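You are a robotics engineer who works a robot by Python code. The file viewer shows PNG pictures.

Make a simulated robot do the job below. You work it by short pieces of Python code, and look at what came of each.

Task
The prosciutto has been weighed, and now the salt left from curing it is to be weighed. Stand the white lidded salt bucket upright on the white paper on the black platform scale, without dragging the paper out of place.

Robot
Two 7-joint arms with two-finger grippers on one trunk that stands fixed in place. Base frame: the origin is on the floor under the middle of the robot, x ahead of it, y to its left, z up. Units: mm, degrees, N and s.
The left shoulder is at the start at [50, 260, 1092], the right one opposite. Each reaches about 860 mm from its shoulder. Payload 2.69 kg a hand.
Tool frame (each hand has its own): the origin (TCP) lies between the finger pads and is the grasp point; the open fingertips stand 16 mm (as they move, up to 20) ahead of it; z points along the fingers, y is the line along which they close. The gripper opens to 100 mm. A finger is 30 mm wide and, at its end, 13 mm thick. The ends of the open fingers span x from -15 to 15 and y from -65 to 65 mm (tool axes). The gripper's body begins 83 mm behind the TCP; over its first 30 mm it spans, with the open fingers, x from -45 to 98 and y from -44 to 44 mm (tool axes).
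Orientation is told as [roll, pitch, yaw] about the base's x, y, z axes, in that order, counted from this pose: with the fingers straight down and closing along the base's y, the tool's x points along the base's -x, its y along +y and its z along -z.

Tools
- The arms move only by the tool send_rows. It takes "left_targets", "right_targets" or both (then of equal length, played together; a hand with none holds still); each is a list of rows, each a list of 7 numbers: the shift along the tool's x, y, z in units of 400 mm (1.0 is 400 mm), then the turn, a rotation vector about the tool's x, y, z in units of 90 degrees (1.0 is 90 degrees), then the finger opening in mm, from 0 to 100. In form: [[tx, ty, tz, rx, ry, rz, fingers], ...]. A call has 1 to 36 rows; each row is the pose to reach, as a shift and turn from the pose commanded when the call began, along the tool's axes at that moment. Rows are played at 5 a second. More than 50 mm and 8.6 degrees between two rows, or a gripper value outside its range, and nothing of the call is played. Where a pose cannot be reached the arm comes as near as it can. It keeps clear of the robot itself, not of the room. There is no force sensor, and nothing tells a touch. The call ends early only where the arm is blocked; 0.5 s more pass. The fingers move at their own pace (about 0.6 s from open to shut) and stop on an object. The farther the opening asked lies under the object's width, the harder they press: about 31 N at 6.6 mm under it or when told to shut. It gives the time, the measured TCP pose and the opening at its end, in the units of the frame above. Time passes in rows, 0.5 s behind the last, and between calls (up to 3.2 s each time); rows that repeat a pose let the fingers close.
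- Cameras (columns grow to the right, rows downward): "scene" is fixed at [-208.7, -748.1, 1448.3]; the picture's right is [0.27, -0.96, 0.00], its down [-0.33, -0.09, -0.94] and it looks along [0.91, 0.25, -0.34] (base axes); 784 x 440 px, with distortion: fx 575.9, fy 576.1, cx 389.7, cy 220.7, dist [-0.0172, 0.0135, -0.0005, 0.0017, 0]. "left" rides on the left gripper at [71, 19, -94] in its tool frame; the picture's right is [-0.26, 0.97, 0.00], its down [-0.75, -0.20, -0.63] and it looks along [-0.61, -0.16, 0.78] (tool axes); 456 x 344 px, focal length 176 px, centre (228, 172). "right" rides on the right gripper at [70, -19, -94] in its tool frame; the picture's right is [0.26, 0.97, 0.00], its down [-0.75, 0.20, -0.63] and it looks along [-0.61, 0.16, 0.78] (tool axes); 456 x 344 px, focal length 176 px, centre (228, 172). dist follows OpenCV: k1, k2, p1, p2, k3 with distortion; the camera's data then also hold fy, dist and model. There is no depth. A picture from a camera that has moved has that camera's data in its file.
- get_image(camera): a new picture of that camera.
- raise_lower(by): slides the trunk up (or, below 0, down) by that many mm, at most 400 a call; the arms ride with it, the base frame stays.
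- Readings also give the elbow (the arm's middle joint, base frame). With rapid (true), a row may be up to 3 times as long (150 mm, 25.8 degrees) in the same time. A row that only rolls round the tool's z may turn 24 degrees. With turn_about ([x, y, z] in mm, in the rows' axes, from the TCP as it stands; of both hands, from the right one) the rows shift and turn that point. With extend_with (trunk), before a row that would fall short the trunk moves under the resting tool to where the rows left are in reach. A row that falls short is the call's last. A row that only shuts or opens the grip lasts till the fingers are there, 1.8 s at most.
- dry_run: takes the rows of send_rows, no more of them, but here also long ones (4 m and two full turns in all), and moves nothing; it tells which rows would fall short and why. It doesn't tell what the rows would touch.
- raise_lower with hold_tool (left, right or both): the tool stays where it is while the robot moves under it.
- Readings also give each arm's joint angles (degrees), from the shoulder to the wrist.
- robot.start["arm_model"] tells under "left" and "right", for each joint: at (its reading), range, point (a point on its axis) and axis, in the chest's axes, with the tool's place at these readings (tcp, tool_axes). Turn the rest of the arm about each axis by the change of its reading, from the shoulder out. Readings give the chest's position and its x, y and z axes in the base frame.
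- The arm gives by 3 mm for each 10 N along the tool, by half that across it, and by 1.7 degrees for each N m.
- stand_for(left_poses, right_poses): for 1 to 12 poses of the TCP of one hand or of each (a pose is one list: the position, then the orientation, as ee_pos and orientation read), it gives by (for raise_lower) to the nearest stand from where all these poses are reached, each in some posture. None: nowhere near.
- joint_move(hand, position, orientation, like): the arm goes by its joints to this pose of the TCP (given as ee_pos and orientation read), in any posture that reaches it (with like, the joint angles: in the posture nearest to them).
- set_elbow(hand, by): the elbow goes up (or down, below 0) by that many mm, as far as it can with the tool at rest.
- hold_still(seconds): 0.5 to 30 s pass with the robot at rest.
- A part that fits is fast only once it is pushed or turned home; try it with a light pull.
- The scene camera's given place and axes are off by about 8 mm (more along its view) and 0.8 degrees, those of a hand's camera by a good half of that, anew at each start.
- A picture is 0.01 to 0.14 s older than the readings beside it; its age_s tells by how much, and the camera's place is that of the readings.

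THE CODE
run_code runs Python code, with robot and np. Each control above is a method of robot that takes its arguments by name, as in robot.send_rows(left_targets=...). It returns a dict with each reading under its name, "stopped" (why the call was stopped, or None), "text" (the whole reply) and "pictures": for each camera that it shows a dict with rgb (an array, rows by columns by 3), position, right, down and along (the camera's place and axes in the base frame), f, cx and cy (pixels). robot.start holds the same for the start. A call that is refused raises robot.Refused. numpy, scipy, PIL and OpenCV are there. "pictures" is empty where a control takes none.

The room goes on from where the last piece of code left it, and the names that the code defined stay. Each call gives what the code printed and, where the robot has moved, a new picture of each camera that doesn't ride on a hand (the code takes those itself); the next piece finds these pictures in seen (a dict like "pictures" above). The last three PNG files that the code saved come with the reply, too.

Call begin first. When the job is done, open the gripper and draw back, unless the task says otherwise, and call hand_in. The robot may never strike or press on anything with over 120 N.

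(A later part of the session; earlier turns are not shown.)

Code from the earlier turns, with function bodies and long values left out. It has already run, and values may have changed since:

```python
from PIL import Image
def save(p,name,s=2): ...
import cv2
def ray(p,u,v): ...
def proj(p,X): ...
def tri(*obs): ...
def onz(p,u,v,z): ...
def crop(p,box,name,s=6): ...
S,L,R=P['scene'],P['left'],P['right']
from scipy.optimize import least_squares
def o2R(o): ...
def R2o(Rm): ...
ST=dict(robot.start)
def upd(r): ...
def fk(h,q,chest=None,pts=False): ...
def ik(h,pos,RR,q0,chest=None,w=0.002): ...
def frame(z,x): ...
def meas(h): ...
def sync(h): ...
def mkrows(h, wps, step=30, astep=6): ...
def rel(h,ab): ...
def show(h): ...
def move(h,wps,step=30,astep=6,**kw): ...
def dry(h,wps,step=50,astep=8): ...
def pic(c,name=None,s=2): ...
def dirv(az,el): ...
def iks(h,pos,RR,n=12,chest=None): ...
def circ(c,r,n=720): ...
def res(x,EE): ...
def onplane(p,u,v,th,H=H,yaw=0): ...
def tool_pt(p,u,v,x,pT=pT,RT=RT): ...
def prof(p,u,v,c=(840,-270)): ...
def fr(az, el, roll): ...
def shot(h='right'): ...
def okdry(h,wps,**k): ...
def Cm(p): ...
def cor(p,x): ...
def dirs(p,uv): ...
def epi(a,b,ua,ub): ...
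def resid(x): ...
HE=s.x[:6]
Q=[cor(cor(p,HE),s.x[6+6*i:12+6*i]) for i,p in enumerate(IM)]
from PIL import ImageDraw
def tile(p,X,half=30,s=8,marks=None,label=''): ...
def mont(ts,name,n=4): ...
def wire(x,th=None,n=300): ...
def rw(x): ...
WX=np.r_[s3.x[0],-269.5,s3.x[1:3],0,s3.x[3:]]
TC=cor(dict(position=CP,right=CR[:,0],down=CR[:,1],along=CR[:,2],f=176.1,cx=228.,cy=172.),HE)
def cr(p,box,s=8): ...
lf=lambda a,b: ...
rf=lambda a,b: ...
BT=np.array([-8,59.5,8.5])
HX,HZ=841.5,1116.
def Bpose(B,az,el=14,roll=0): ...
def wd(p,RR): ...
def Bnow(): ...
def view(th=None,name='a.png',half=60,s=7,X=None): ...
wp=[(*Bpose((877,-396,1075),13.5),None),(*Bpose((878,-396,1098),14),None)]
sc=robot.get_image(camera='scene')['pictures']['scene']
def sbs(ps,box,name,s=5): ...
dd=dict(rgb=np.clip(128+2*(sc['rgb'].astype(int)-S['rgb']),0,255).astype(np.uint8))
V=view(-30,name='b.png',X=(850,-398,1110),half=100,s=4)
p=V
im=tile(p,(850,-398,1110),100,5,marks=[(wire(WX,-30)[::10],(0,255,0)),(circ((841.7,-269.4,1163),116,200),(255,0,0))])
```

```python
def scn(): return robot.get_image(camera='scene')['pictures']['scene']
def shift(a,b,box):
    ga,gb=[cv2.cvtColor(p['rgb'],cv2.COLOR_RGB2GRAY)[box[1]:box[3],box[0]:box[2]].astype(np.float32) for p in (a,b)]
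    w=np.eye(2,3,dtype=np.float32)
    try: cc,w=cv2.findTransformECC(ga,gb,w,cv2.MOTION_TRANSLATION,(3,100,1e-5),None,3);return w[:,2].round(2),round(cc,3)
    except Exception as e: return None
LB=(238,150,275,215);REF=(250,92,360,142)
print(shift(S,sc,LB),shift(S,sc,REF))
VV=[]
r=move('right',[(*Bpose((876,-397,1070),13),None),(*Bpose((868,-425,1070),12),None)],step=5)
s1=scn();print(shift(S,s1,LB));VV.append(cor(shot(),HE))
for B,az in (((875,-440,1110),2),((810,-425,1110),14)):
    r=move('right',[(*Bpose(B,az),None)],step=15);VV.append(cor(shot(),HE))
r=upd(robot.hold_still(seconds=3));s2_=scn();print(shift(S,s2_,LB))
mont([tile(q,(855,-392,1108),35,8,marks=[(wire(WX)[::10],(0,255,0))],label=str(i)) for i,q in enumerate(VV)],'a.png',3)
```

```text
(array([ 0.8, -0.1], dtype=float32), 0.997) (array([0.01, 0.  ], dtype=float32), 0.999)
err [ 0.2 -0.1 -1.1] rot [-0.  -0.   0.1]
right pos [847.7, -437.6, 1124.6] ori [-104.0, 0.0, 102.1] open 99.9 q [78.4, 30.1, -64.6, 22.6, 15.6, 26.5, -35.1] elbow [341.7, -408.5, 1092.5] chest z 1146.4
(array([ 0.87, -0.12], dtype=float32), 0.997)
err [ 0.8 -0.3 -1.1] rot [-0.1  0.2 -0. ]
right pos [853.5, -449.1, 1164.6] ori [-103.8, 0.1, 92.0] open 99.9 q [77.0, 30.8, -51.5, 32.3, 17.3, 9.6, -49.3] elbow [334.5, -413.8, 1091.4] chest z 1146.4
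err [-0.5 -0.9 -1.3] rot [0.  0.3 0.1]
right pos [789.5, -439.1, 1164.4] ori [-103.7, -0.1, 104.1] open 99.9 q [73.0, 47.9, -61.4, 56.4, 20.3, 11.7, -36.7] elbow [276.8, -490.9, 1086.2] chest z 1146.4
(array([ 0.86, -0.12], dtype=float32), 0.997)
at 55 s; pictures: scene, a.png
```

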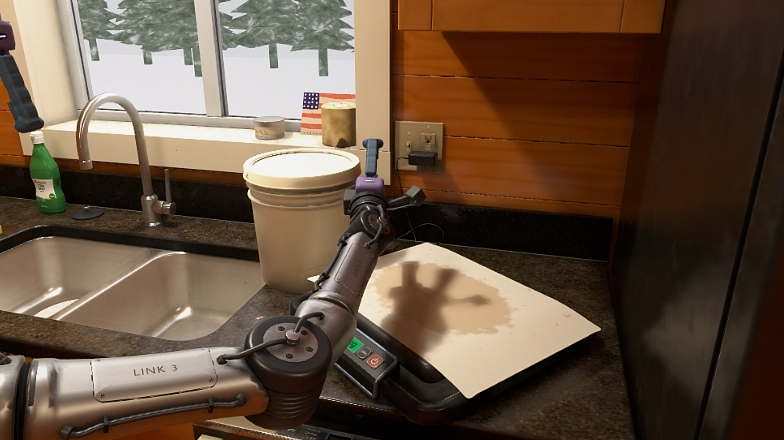

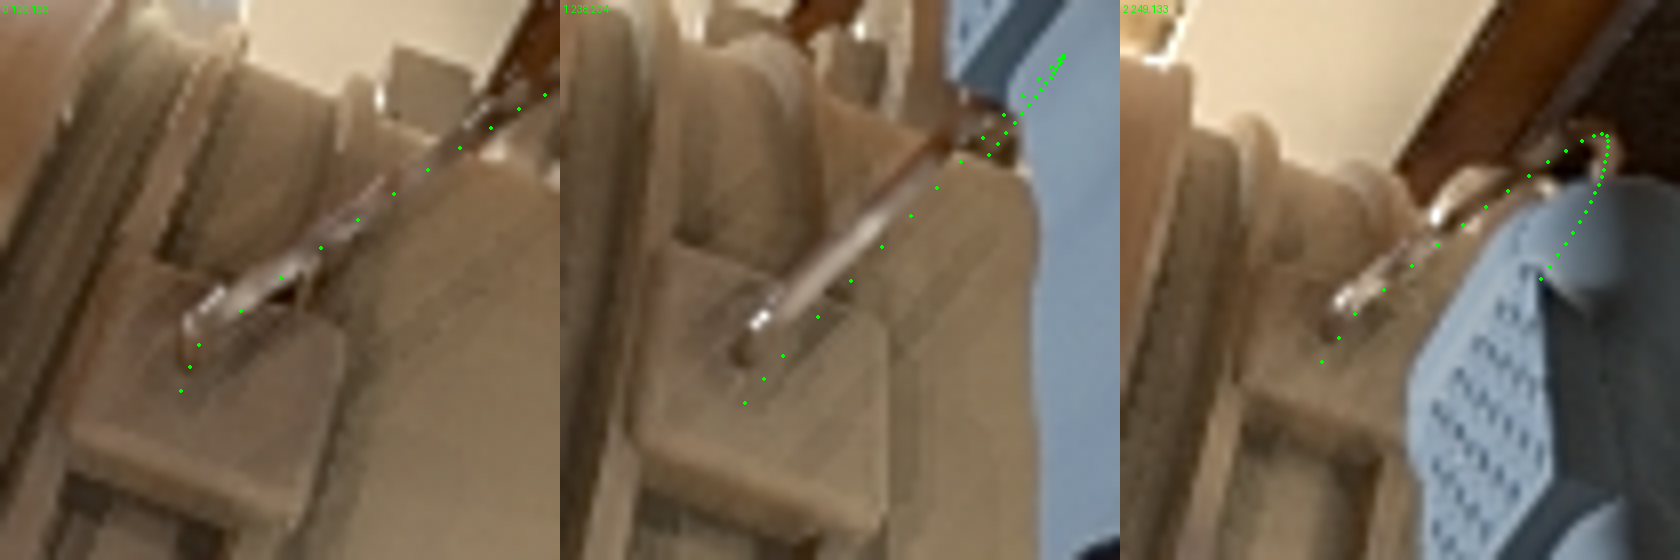

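```python
def tp(q,X,half,s,pts):
    u,v=proj(q,X)[0];return [(int(u)-half+a/s,int(v)-half+b/s) for a,b in pts]
PK2=[[(185,358),(205,322),(250,292),(350,215),(450,135)],[(182,352),(205,322),(260,270),(330,200),(385,145)],[(213,325),(235,298),(300,245),(400,172),(480,128),(498,155)]]
OB2=[tp(q,(855,-392,1108),35,8,l) for q,l in zip(VV,PK2)]
print(tri(*[(q,*o[0]) for q,o in zip(VV,OB2)]))
def rw2(x):
    w=WX.copy();w[:4]+=x[:4];W=wire(w,n=1500);out=[]
    for q,l in zip(VV,OB2):
        uv=proj(q,W)
        for p in l: out.append(np.linalg.norm(uv-p,axis=1).min())
    return np.array(out)
s4=least_squares(lambda x:rw2(x-10),np.array([12,9,10,10.]),diff_step=1e-2);print((s4.x-10).round(1),s4.fun.round(1))
print([ (th,round(float(np.linalg.norm(np.array([HX,-269.5,HZ])+135*dirv(0,th)-[1031,-229,1083])),1)) for th in (-30,-20,-10,0)])
mont([tile(q,(1010,-240,1070),35,8,label=str(i)) for i,q in enumerate([Q[3],Q[4],VV[1]])],'a.png',3)
```

```text
(array([ 844.5, -389.8, 1116.5]), [0.9, 1.0, 0.7])
[ 5.7  3.   0.2 -1.9] [0.7 0.1 1.2 0.7 0.9 0.5 0.6 0.2 0.3 0.6 0.4 0.7 0.4 0.  0.5 1. ]
[(-30, 90.0), (-20, 75.7), (-10, 70.2), (0, 75.5)]
at 55 s; pictures: a.png
```

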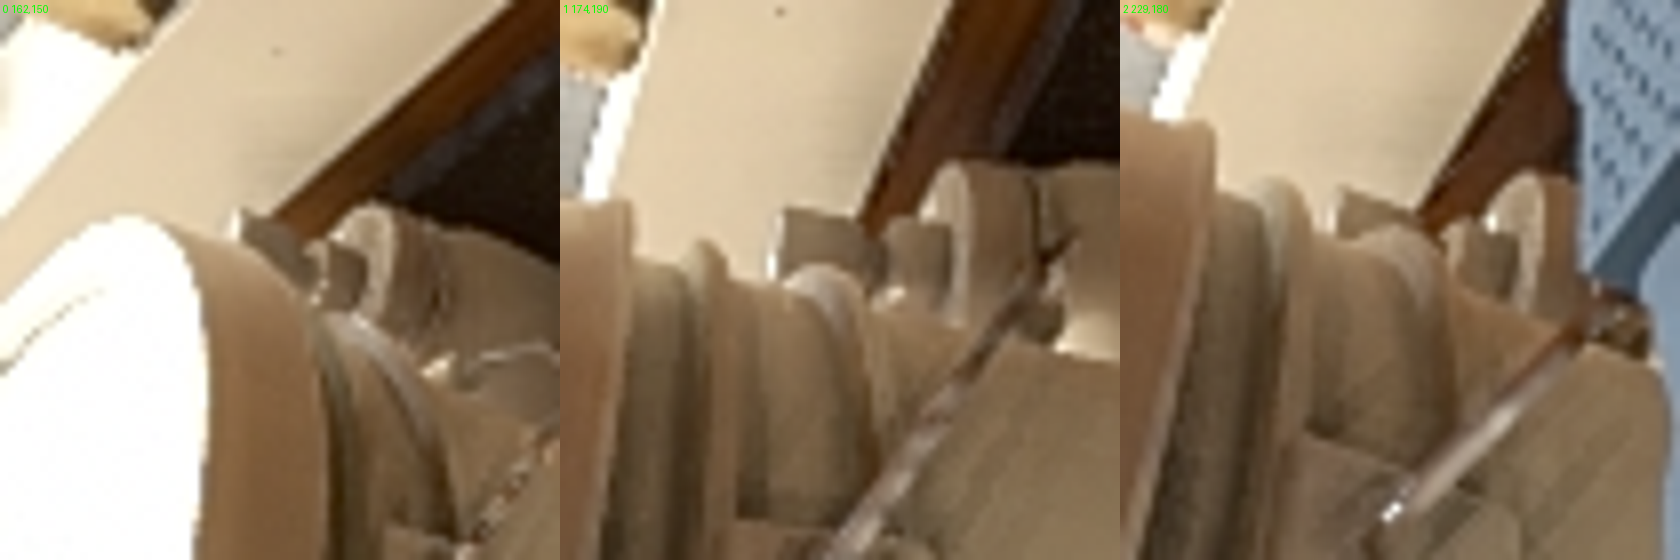

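```python
WX[0]+=3.0;WX[1]-=1.2;HX=844.5;print(WX)
BL=np.array([0,-59.5,8.5])
def Lpose(d,az,z,el=14,taz=None):
    B=np.array([50,259.5,0])+d*dirv(az,0);B[2]=z
    RR=fr(az if taz is None else taz,el,180);return B-RR@BL,RR
pL,RL=Lpose(862,-32,1186);print(pL,pL+RL@BL,np.linalg.norm(pL-205*RL[:,2]-[50,259.5,1146]))
sync('left');show('left')
wpL=[((430,0,1330),frame((0,0,-1),dirv(100,0)),None),((560,-60,1300),fr(-32,-20,180),None),(*Lpose(760,-32,1200),None),(pL,RL,None)]
dry('left',wpL)
iks('left',pL,RL,6)
```

```text
[ 845.09541852 -270.7        1115.25555579  -31.60014791    0.
  126.86446936  133.71371842  139.54850661  136.67706704  136.36535351
  135.95447603]
[ 761.81606714 -185.29204455 1241.6762596 ] [ 781.01745889 -197.29040577 1186.        ] 642.1032536283378
left pos [372.8, -47.7, 1326.2] ori [0.1, -0.1, 0.0] open 100.1 q [136.2, -3.7, -83.0, 57.0, -49.9, 115.1, -107.0] elbow [274.9, 218.7, 1383.4] chest z 1146.4
left hand would fall short: row 9, 10, 11, 12, 13, 14, 15, 16, 17, 18, 19, 20, 21, 22, 23, 24, 25, 26, 27, 28, 29, 30 (row 9: joint 6, 7 at its end (1 is at the shoulder); short by 8.0 mm and 8.0 degrees; another posture of the arm reaches the last pose; with extend_with the robot looks for a place from which the rows are in reach)
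[  98.3  -19.5 -103.5   25.7  -31.2  -18.5   47.7] elbow [ 351.  130. 1186.]
[ 83.3 -23.  -43.   27.5 137.4   8.8 172. ] elbow [ 347.  118. 1126.]
[ 83.3 -23.  -43.   27.5 137.4   8.8 172. ] elbow [ 347.  118. 1126.]
at 55 s; pictures: scene
```

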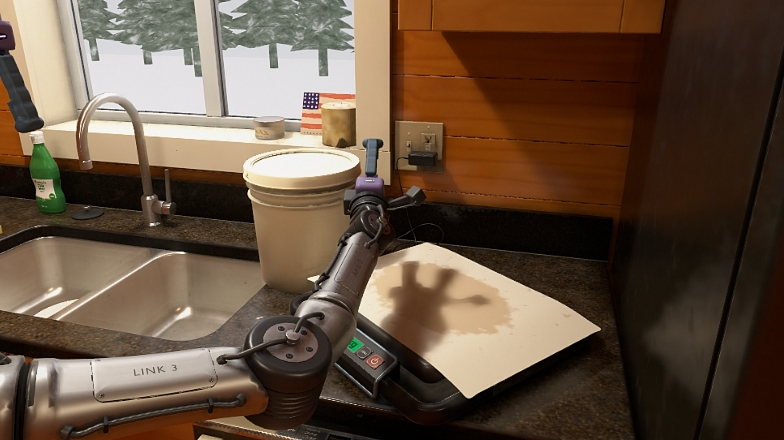

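```python
def jpath(h,q1,n=14,q0=None):
    q0=np.array(ST[h+'_joint angles']) if q0 is None else q0
    return [(*fk(h,q0+(q1-q0)*s),None) for s in np.linspace(0,1,n+1)[1:]]
pA,RA=Lpose(760,-26,1215,el=10)
qA,e=ik('left',pA,RA,np.array([112,3,-100,60,-35,-30,47.]));print(qA,e)
wpL=jpath('left',qA)
for p,RR,_ in wpL[1::2]: print(p.round(),RR[:,2].round(2))
wp2=[(*Lpose(820,-31,1195),None),(pL,RL,None)]
dry('left',wpL+wp2)
```

```text
[ 116.1    6.8 -114.6   72.6   -0.8  -37.1   32.5] 0.0
[ 397. -112. 1305.] [-0.03 -0.33 -0.94]
[ 428. -165. 1300.] [-0.03 -0.62 -0.79]
[ 470. -201. 1307.] [ 0.04 -0.83 -0.55]
[ 527. -211. 1317.] [ 0.2  -0.93 -0.3 ]
[ 595. -192. 1318.] [ 0.43 -0.9  -0.07]
[ 662. -142. 1304.] [ 0.68 -0.73  0.09]
[ 717.  -65. 1272.] [ 0.89 -0.43  0.17]
left hand would fall short: row 28 (row 28: the arm is stretched; short by 14.0 mm and 304.0 degrees; another posture of the arm reaches the last pose; with extend_with the robot looks for a place from which the rows are in reach)
at 55 s; pictures: scene
```

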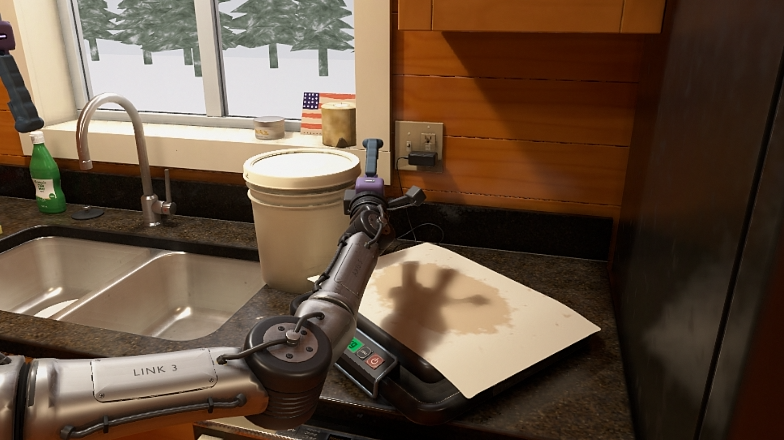

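```python
if okdry('left',wpL[:10]): r=move('left',wpL[:10],astep=7)
dry('left',wpL[10:]);dry('left',wpL[10:]+wp2)
```

```text
err [-0.2 -0.3 -2.1] rot [-0.1  0.  -0.1]
left pos [594.4, -192.3, 1316.3] ori [83.2, 55.9, -160.1] open 100.1 q [120.1, 4.1, -102.8, 68.0, -30.7, 7.0, 6.1] elbow [334.8, 263.6, 1307.0] chest z 1144.9
every row is in reach
every row is in reach
at 61 s; pictures: scene
```

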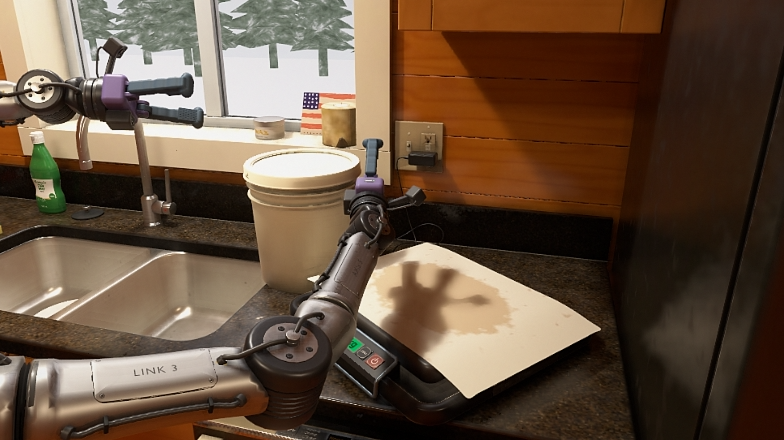

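```python
r=move('left',wpL[10:],astep=5)
r=move('left',wp2[:1],step=15)
pl=shot('left');save(pl,'left.png')
im=Image.fromarray(pl['rgb']).resize((1368,1032),Image.BICUBIC);dr=ImageDraw.Draw(im)
for a,b in proj(pl,circ((843.3,-270.6,1163),116,100))*3: dr.ellipse((a-1.5,b-1.5,a+1.5,b+1.5),fill=(255,0,0))
im.save('left.png')
```

```text
err [ 0.6  0.9 -1.8] rot [ 0.   0.2 -0.3]
left pos [717.1, -64.3, 1270.1] ori [99.8, -0.1, -116.3] open 100.1 q [113.3, 8.1, -109.7, 72.7, -0.5, -36.7, 27.0] elbow [355.8, 288.8, 1269.2] chest z 1144.9
err [-0.4 -1.2 -1.4] rot [-0.3  0.2  0.3]
left pos [733.1, -152.4, 1249.3] ori [104.0, -0.4, -120.7] open 100.1 q [103.9, -6.6, -105.3, 52.0, -15.3, -30.9, 34.7] elbow [369.1, 202.4, 1219.8] chest z 1143.3
at 67 s; pictures: scene, left.png
```

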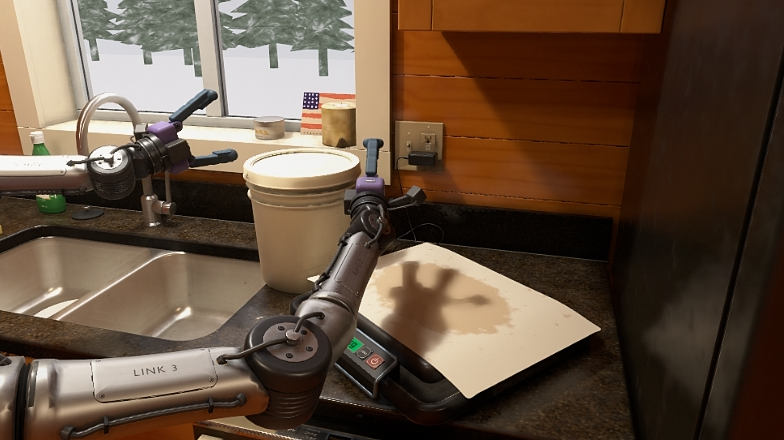

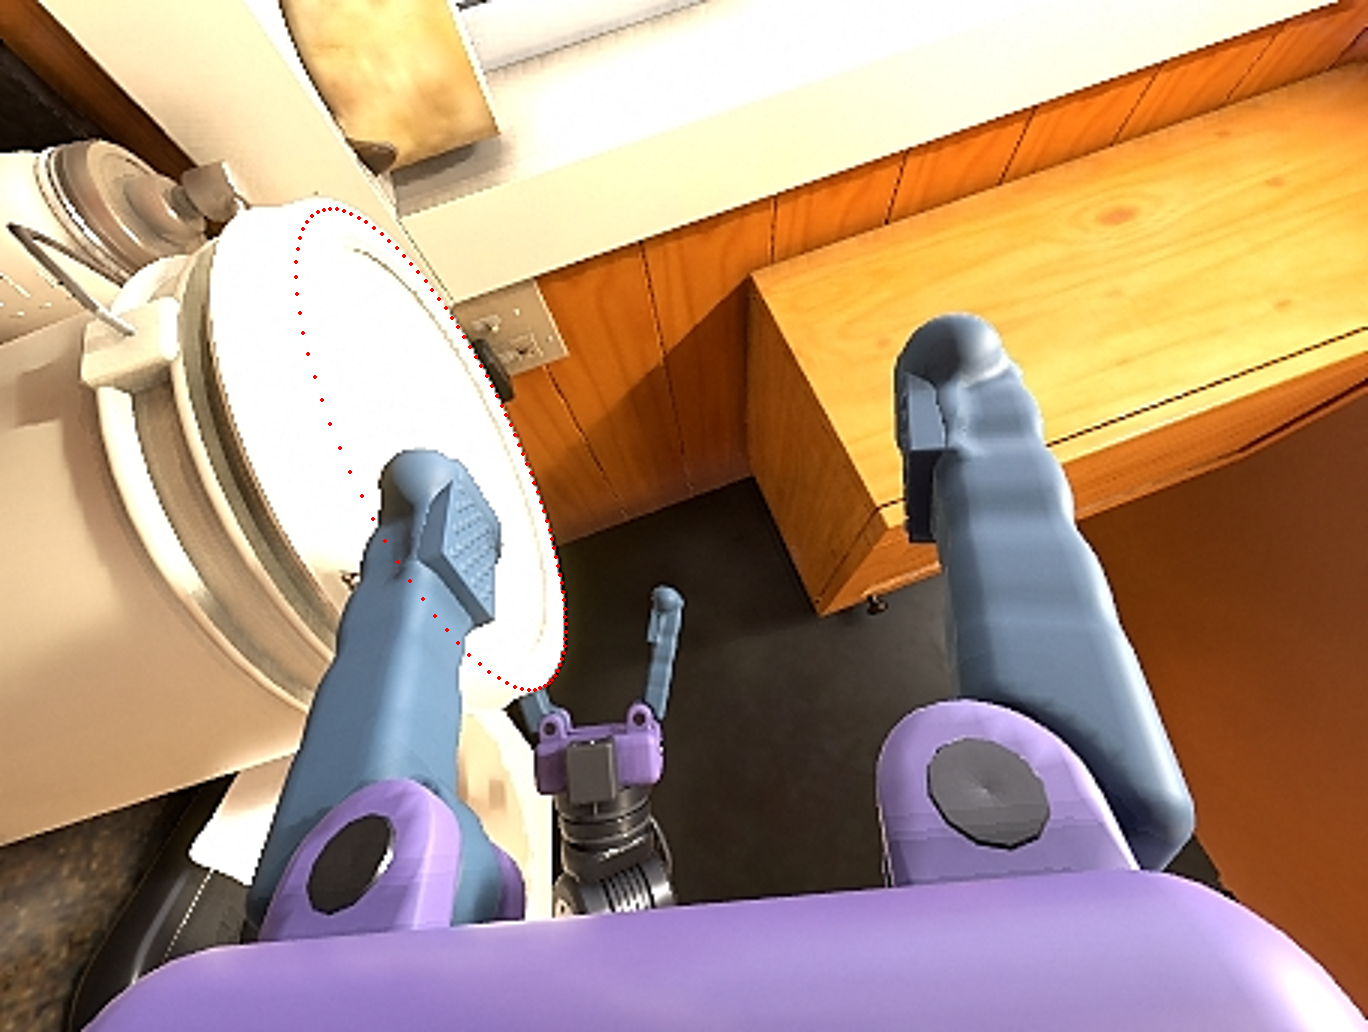

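```python
pL,RL=Lpose(862,-32,1188)
if okdry('left',[(pL,RL,None)]): r=move('left',[(pL,RL,None)],step=8)
p,RR=meas('left');print('left tip',(p+RR@BL).round(1))
wp=[(*Bpose((866,-422,1071),13),None),(*Bpose((876,-405,1072),13),None)]
if okdry('right',wp): r=move('right',wp,step=12)
wp=[(*Bpose((879,-397.5,1074),13),None)]
if okdry('right',wp): r=move('right',wp,step=3)
print(Bnow());V=view(-31.6,X=(865,-398,1110));print(shift(S,scn(),(238,165,275,215)))
```

```text
err [ 1.4 -0.5  0.5] rot [-0.   0.1  0.2]
left pos [763.2, -185.8, 1244.2] ori [103.9, -0.1, -121.8] open 100.1 q [98.3, -19.9, -101.7, 25.1, -30.2, -18.0, 45.1] elbow [352.5, 128.1, 1183.7] chest z 1143.3
left tip [ 782.3 -197.8 1188.5]
err [-1.1  1.1 -0.1] rot [ 0.1  0.  -0.1]
right pos [854.6, -416.8, 1127.6] ori [-104.0, -0.1, 102.9] open 99.9 q [79.8, 27.0, -65.9, 19.5, 16.1, 27.1, -35.0] elbow [350.6, -392.8, 1095.9] chest z 1143.3
err [-0.   0.1 -1.3] rot [ 0.1  0.1 -0.1]
right pos [858.7, -410.3, 1128.4] ori [-103.9, -0.1, 102.9] open 99.9 q [80.2, 25.8, -65.8, 18.4, 15.9, 26.9, -35.1] elbow [350.9, -386.9, 1100.8] chest z 1143.3
[ 878.9 -397.4 1072.7]
(array([ 0.87, -0.09], dtype=float32), 0.956)
at 71 s; pictures: scene, right.png, a.png
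```

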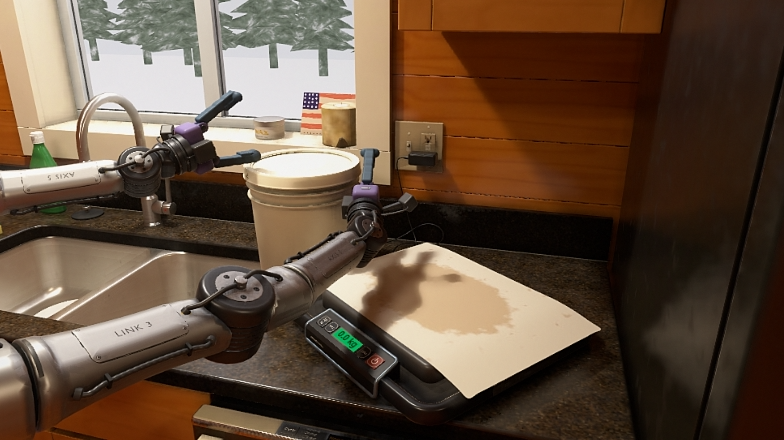

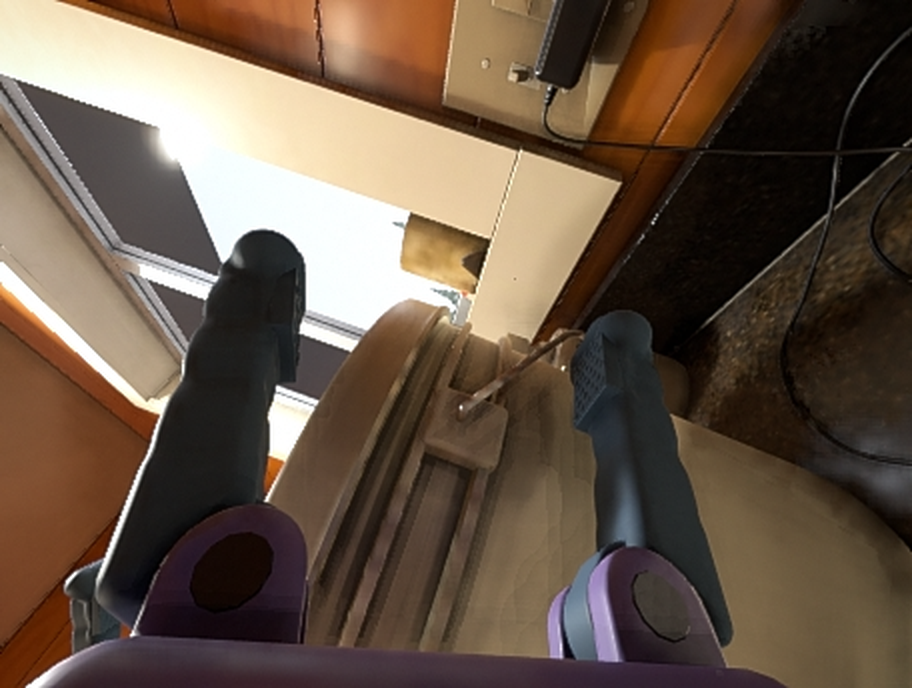

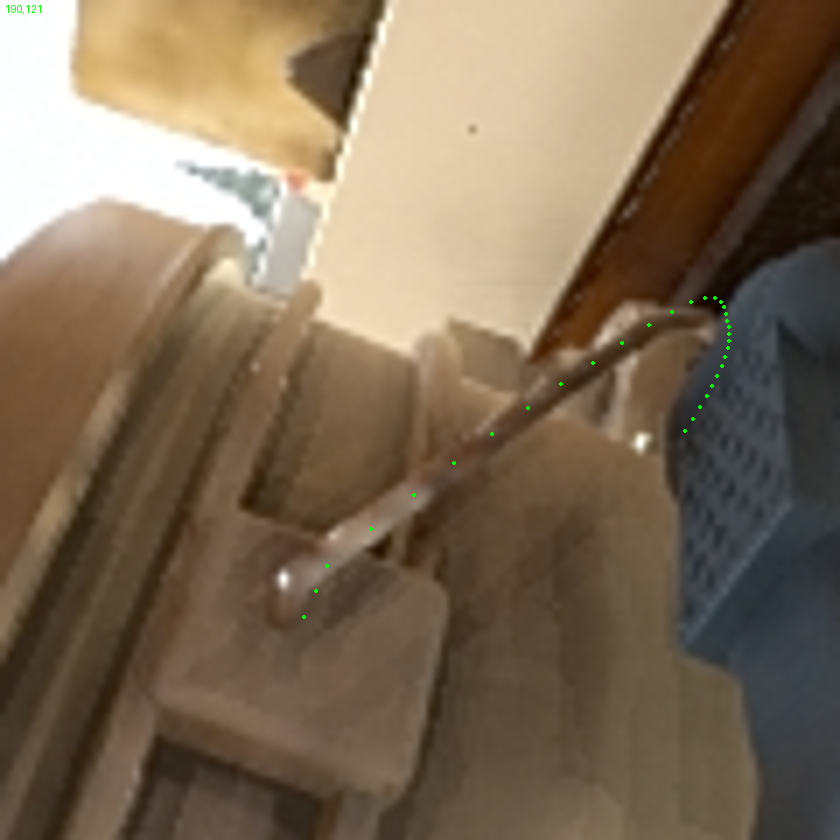

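```python
CT=np.array([-11.5,48,1.]);WY=-399.7
def Cpose(th,rho,az=None,dy=0):
    C=np.array([HX+rho*np.cos(np.radians(th)),WY+dy,HZ+rho*np.sin(np.radians(th))])
    for a in ([az] if az else np.arange(30,10,-0.25)):
        RR=fr(a,14,0);p=C-RR@CT
        if wd(p,RR)<=646: break
    return p,RR,a
def rho(th): return np.interp(th,[0,30,90,110],[25,29,44,46])
for th in range(-10,111,10):
    p,RR,a=Cpose(th,rho(th));B=p+RR@BT;print(th,a,B.round(1),round(np.hypot(B[0]-843.3,B[1]+270.6)-7.5-116.5,1))
wp=[(*Bpose((879,-399,1086),13.25),None),(*Bpose((880,-400,1098),13.5),None)]+[(*Cpose(th,rho(th))[:2],None) for th in (0,10,20,30)]
if okdry('right',wp): r=move('right',wp,step=3,astep=1)
print(Bnow());V=view(30,X=(865,-398,1130));print(shift(S,scn(),(238,165,275,215)));pl=pic('left')
```

```text
-10 12.5 [ 879.7 -400.9 1102.3] 11.3
0 12.25 [ 880.1 -401.  1106.7] 11.5
10 12.0 [ 881.  -401.  1111.2] 11.8
20 12.0 [ 881.1 -401.  1116.1] 11.8
30 12.5 [ 880.2 -400.9 1121.2] 11.5
40 13.0 [ 879.2 -400.8 1126.9] 11.1
50 14.0 [ 877.  -400.7 1132.7] 10.3
60 15.75 [ 873.4 -400.3 1138.3] 9.2
70 17.75 [ 868.5 -400.  1143.3] 7.8
80 20.0 [ 862.4 -399.5 1147.5] 6.3
90 22.5 [ 855.1 -399.1 1150.7] 5.0
100 25.25 [ 847.3 -398.6 1151. ] 4.0
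110 27.75 [ 839.3 -398.1 1149.9] 3.6
err [ 0.5 -1.4  0.1] rot [ 0.  -0.2 -0.3]
right pos [860.3, -415.1, 1176.9] ori [-104.2, 0.0, 102.2] open 99.9 q [84.6, 27.0, -68.7, 20.2, 13.4, 23.5, -29.8] elbow [351.1, -392.8, 1123.9] chest z 1143.3
[ 880.9 -402.5 1121.3]
(array([ 1.06, -0.16], dtype=float32), 0.952)
at 76 s; pictures: scene, right.png, a.png, left.png
```

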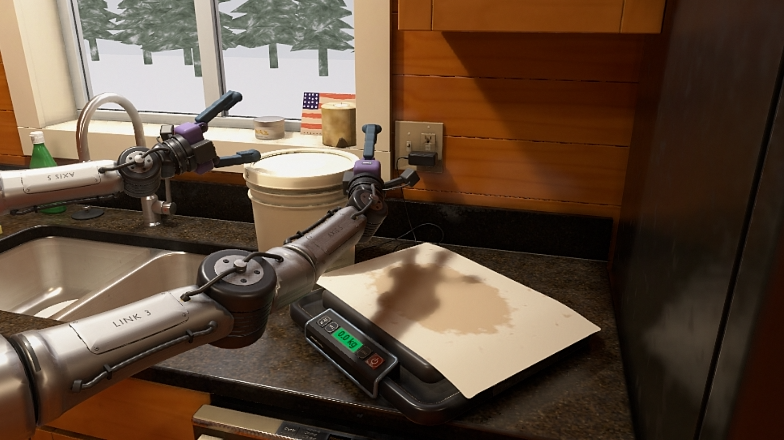

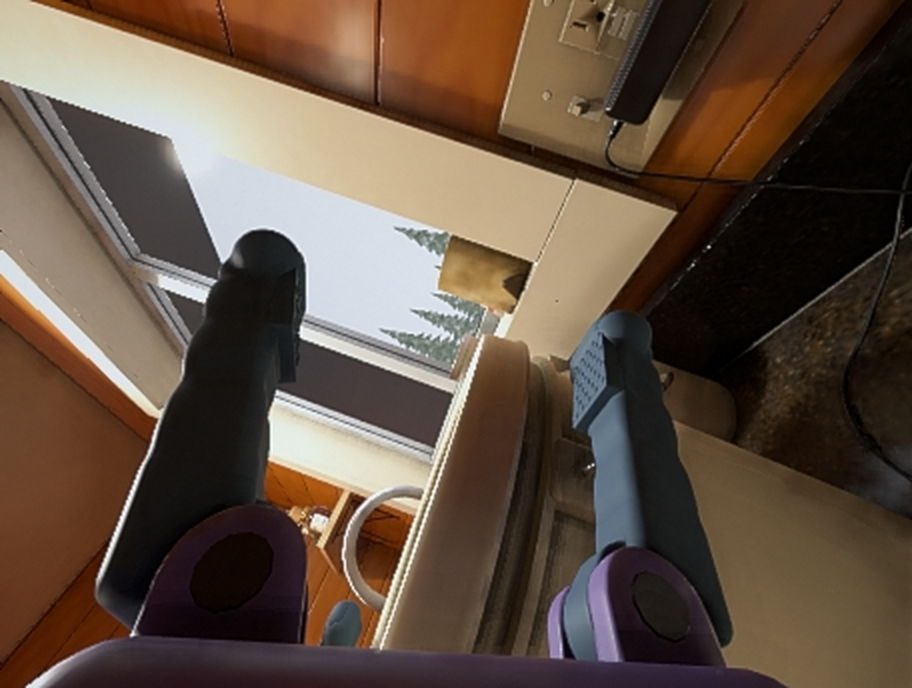

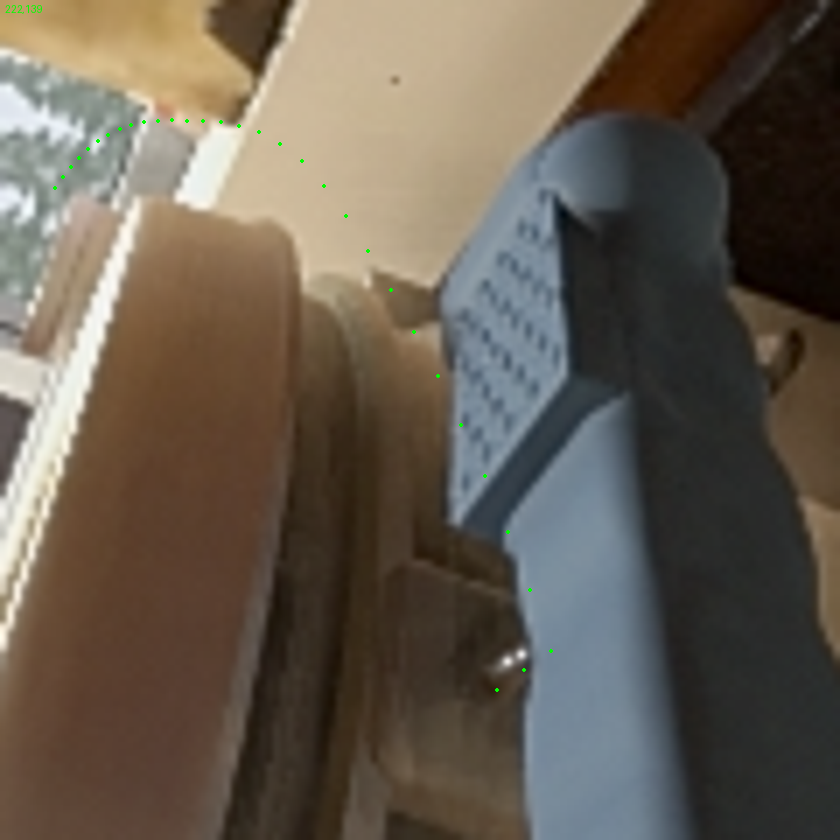

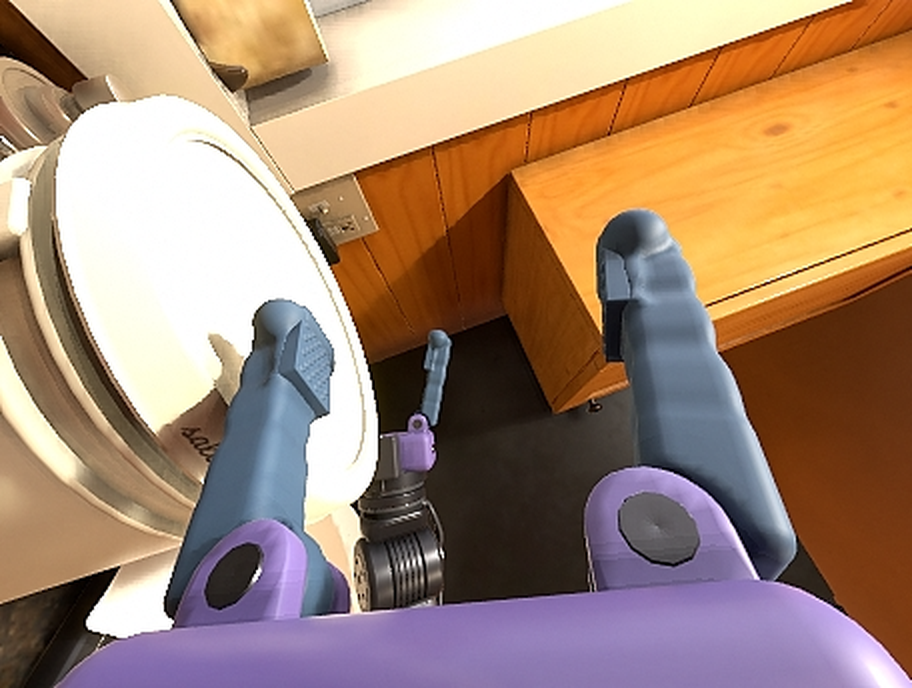

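```python
WY=-400.1;HX=845.;WX[0]=845.5;WX[1]=-271.1
wp=[(*Bpose((872,-422,1121),12.5),None),(*Bpose((868,-422,1071),13),None),(*Bpose((876,-405,1071),13),None)]
if okdry('right',wp): r=move('right',wp,step=10)
wp=[(*Bpose((879,-396,1073),13.5),None)]
if okdry('right',wp): r=move('right',wp,step=3)
print(Bnow());V=view(-31.6,X=(865,-398,1110),name='b.png')
wp=[(*Bpose((879,-395.5,1086),13.75),None),(*Bpose((880,-395.5,1098),13.75),None),(*Bpose((880,-395.5,1106),13.75),None)]
if okdry('right',wp): r=move('right',wp,step=2,astep=1)
print(Bnow());V=view(0,X=(865,-398,1120));print(shift(S,scn(),(238,165,275,215)))
```

```text
err [-1.1 -0.4 -1.9] rot [ 0.  -0.1 -0.2]
right pos [854.6, -418.3, 1124.8] ori [-104.1, 0.0, 102.8] open 99.9 q [79.4, 26.5, -63.9, 18.5, 14.2, 27.8, -34.9] elbow [348.7, -393.5, 1094.6] chest z 1143.3
err [0.6 0.3 0.2] rot [ 0.  -0.2 -0.2]
right pos [859.5, -408.8, 1128.9] ori [-104.2, 0.0, 103.3] open 99.9 q [80.2, 24.8, -64.4, 16.5, 13.7, 28.3, -34.4] elbow [352.0, -383.8, 1099.1] chest z 1143.3
[ 879.9 -395.8 1073.3]
err [ 0.9 -0.3 -1.8] rot [ 0.  -0.1  0. ]
right pos [860.8, -409.0, 1159.9] ori [-104.1, 0.0, 103.8] open 99.9 q [83.5, 25.4, -67.3, 17.0, 11.5, 27.0, -29.3] elbow [356.0, -384.9, 1116.7] chest z 1143.3
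[ 881.  -395.8 1104.3]
(array([ 1.11, -0.11], dtype=float32), 0.954)
at 83 s; pictures: scene, b.png, right.png, a.png
```

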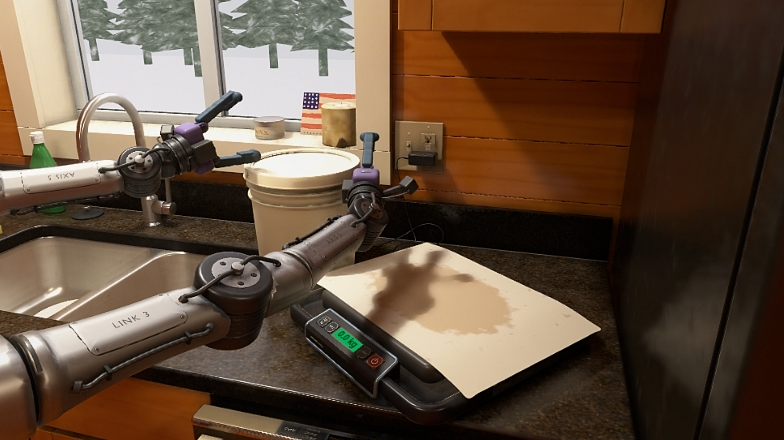

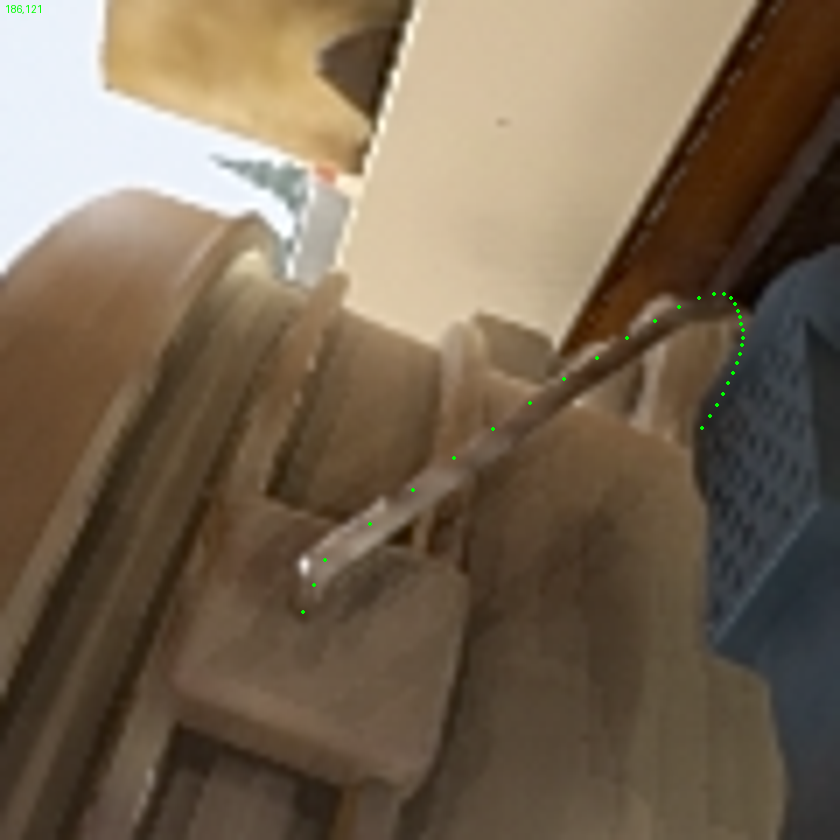

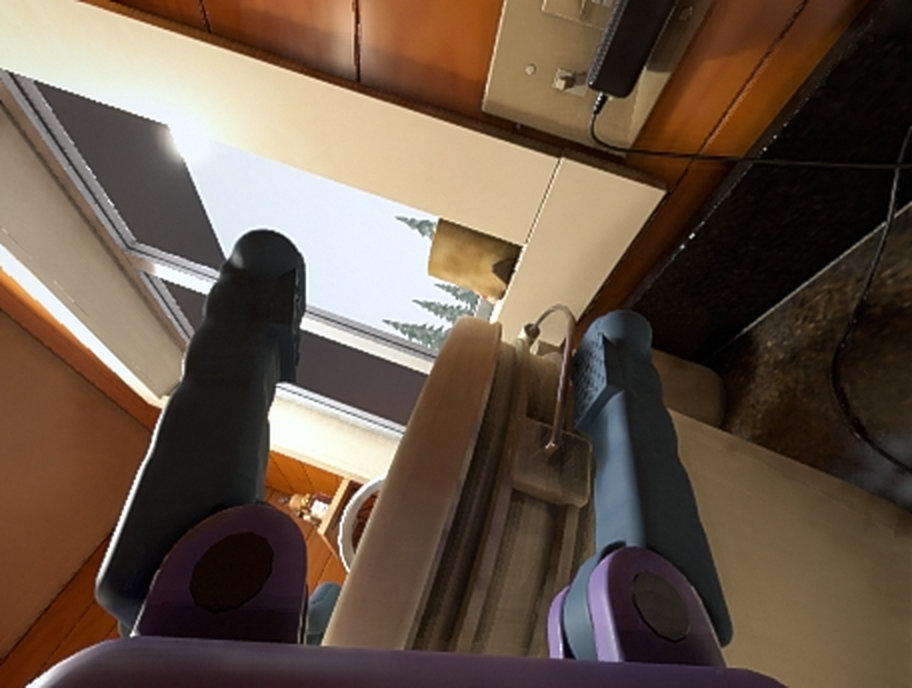

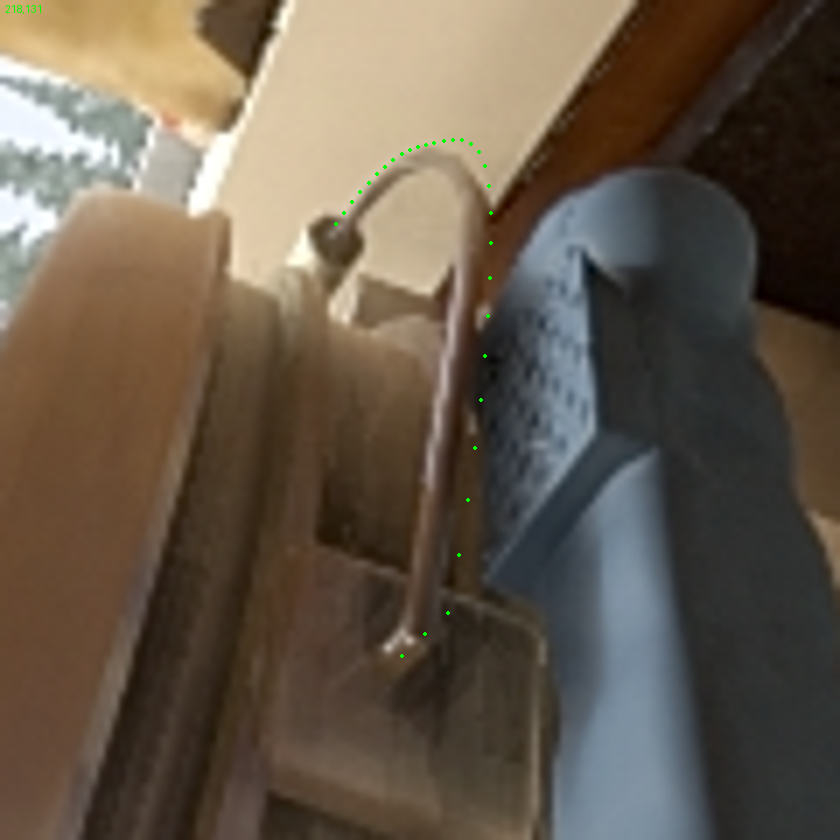

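```python
Vt=dict(TC);Vt['rgb']=V['rgb']
u0,v0=218,131
nrm=np.array([0,-np.cos(np.radians(16.7)),np.sin(np.radians(16.7))]);P0=np.array([0,51.2,6.7])
def onpad(u,v,h):
    o,d=ray(TC,u,v);return (o+d*((P0+h*nrm-o)@nrm)/(d@nrm)).round(1)
for h in (1.7,2.5,3.5,5):
    print(h,[onpad(u0+a/7,v0+b/7,h).tolist() for a,b in ((470,250),(457,340),(442,450),(428,560),(422,615))])
print('pad left edge',[onpad(u0+a/7,v0+b/7,0).tolist() for a,b in ((484,360),(486,580))])
print('hole',onz(V,u0+388/7,v0+662/7,1116.3),'bend',onz(V,u0+421/7,v0+622/7,1116.3))
Image.fromarray(np.array(Image.fromarray((255*(V['rgb']/255)**0.6).astype(np.uint8)).crop((250,140,330,250)).resize((800,1100),Image.BICUBIC))).save('a.png')
```

```text
1.7 [[-12.2, 58.4, 36.5], [-15.0, 53.6, 20.5], [-17.6, 48.5, 3.6], [-19.6, 44.1, -11.0], [-20.2, 42.1, -17.7]]
2.5 [[-10.3, 56.6, 33.5], [-13.0, 52.0, 17.9], [-15.6, 47.0, 1.4], [-17.5, 42.7, -12.9], [-18.1, 40.8, -19.4]]
3.5 [[-8.0, 54.5, 29.8], [-10.6, 49.9, 14.7], [-13.1, 45.1, -1.4], [-14.9, 41.0, -15.2], [-15.5, 39.1, -21.5]]
5 [[-4.4, 51.3, 24.3], [-6.9, 46.9, 9.8], [-9.3, 42.3, -5.5], [-11.1, 38.4, -18.7], [-11.6, 36.6, -24.7]]
pad left edge [[-11.1, 53.0, 12.6], [-9.7, 42.8, -21.1]]
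hole [ 844.8 -386.4 1116.3] bend [ 845.8 -394.2 1116.3]
at 83 s; pictures: a.png
```

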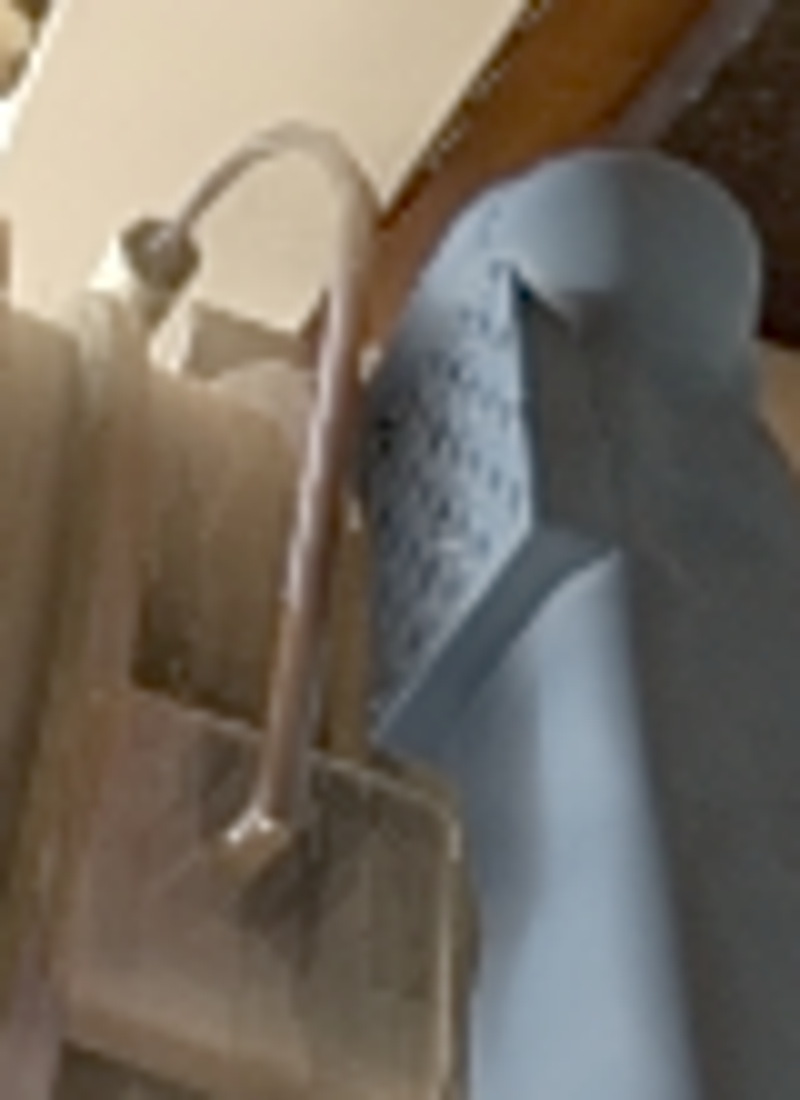

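```python
def stepB(B,az,th,step=2):
    wp=[(*Bpose(B,az),None)]
    if okdry('right',wp): r=move('right',wp,step=step,astep=1)
    q=cor(shot(),HE);print('B',Bnow(),shift(S,scn(),(238,165,275,215)))
    return q
ts=[]
for B,az,th in (((880,-396,1110),13.75,10),((880,-396,1115),13.75,25)):
    V=stepB(B,az,th);ts.append(tile(V,(865,-398,1135),80,5,marks=[(wire(WX,th)[::10],(0,255,0))]))
mont(ts,'a.png',2);pl=pic('left')
```

```text
err [ 1.6 -0.8 -1.7] rot [ 0.  -0.1  0. ]
right pos [861.5, -410.0, 1164.0] ori [-104.1, 0.0, 103.8] open 99.9 q [84.0, 25.4, -67.7, 16.9, 11.2, 27.0, -28.5] elbow [353.8, -385.3, 1119.4] chest z 1143.3
B [ 881.7 -396.8 1108.4] (array([ 1.18, -0.1 ], dtype=float32), 0.954)
err [ 1.  -0.  -1.9] rot [ 0.  -0.1  0. ]
right pos [860.9, -409.2, 1168.8] ori [-104.1, 0.0, 103.8] open 99.9 q [84.3, 25.7, -68.0, 17.5, 11.0, 26.4, -28.1] elbow [357.1, -385.6, 1120.2] chest z 1143.3
B [ 881.1 -396.  1113.2] (array([ 0.33, -0.25], dtype=float32), 0.949)
at 85 s; pictures: scene, a.png, left.png
```

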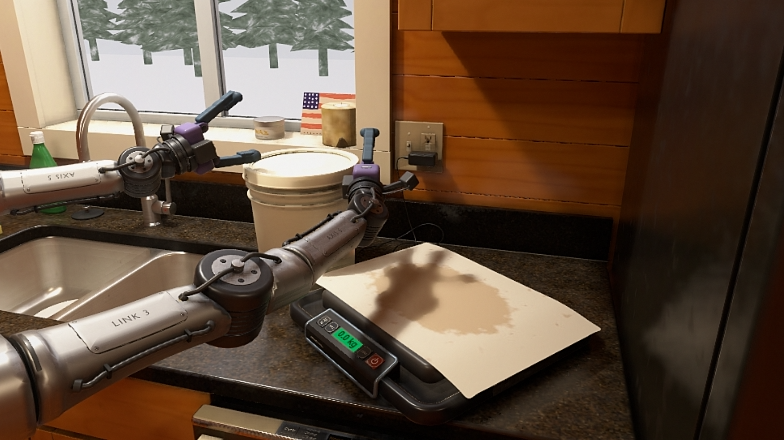

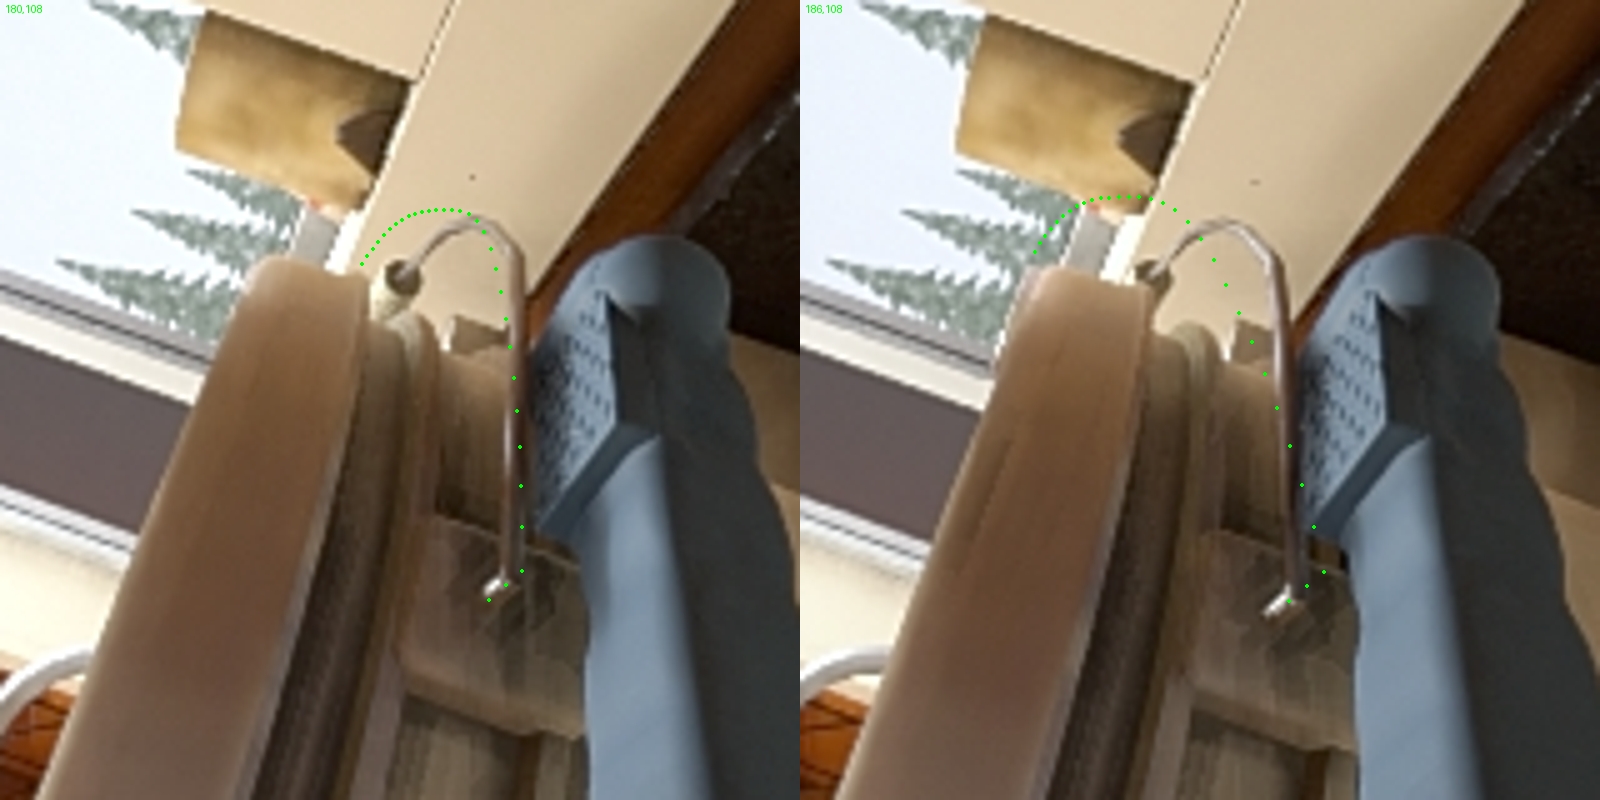

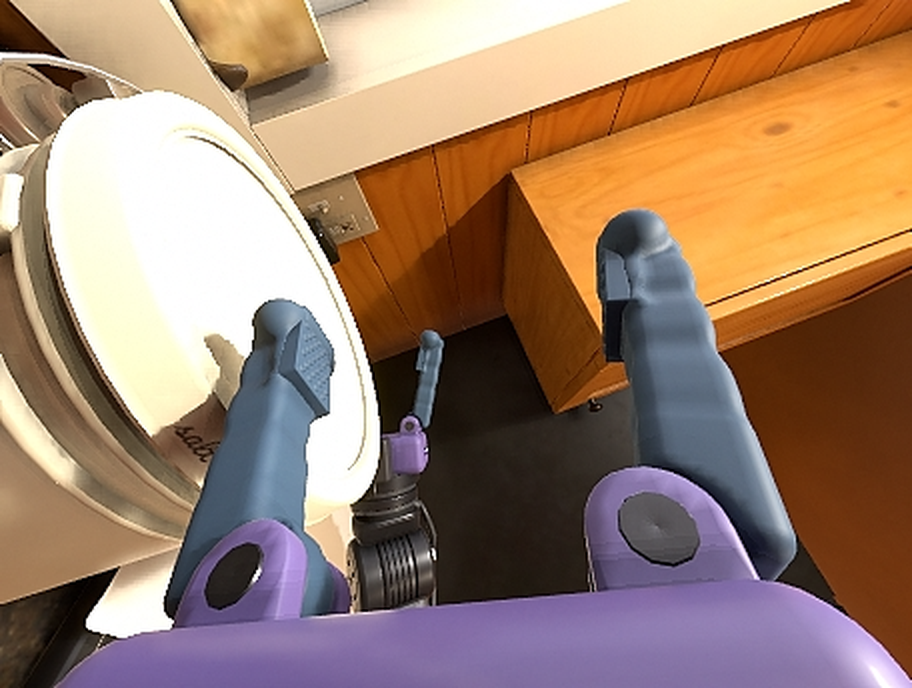

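```python
V=stepB((868,-396.3,1115),13.75,10,step=1.5)
im=tile(V,(855,-398,1125),90,5,marks=[(wire(WX,10)[::10],(0,255,0))]);Image.fromarray(im).save('a.png');pl=pic('left')
print('hole',proj(V,[(845,-388.5,1117),(833,-388.5,1117)]))
```

```text
err [ 1.1  0.4 -0.4] rot [ 0.  -0.1 -0. ]
right pos [849.0, -409.1, 1170.3] ori [-104.1, 0.0, 103.7] open 99.9 q [81.1, 32.1, -65.2, 31.3, 12.1, 19.7, -30.5] elbow [337.3, -421.2, 1106.7] chest z 1143.3
B [ 869.2 -395.9 1114.7] (array([-1.4,  0.3], dtype=float32), 0.954)
hole [[287.2639267  214.77862973]
 [285.95681104 230.14438527]]
at 87 s; pictures: scene, a.png, left.png
```

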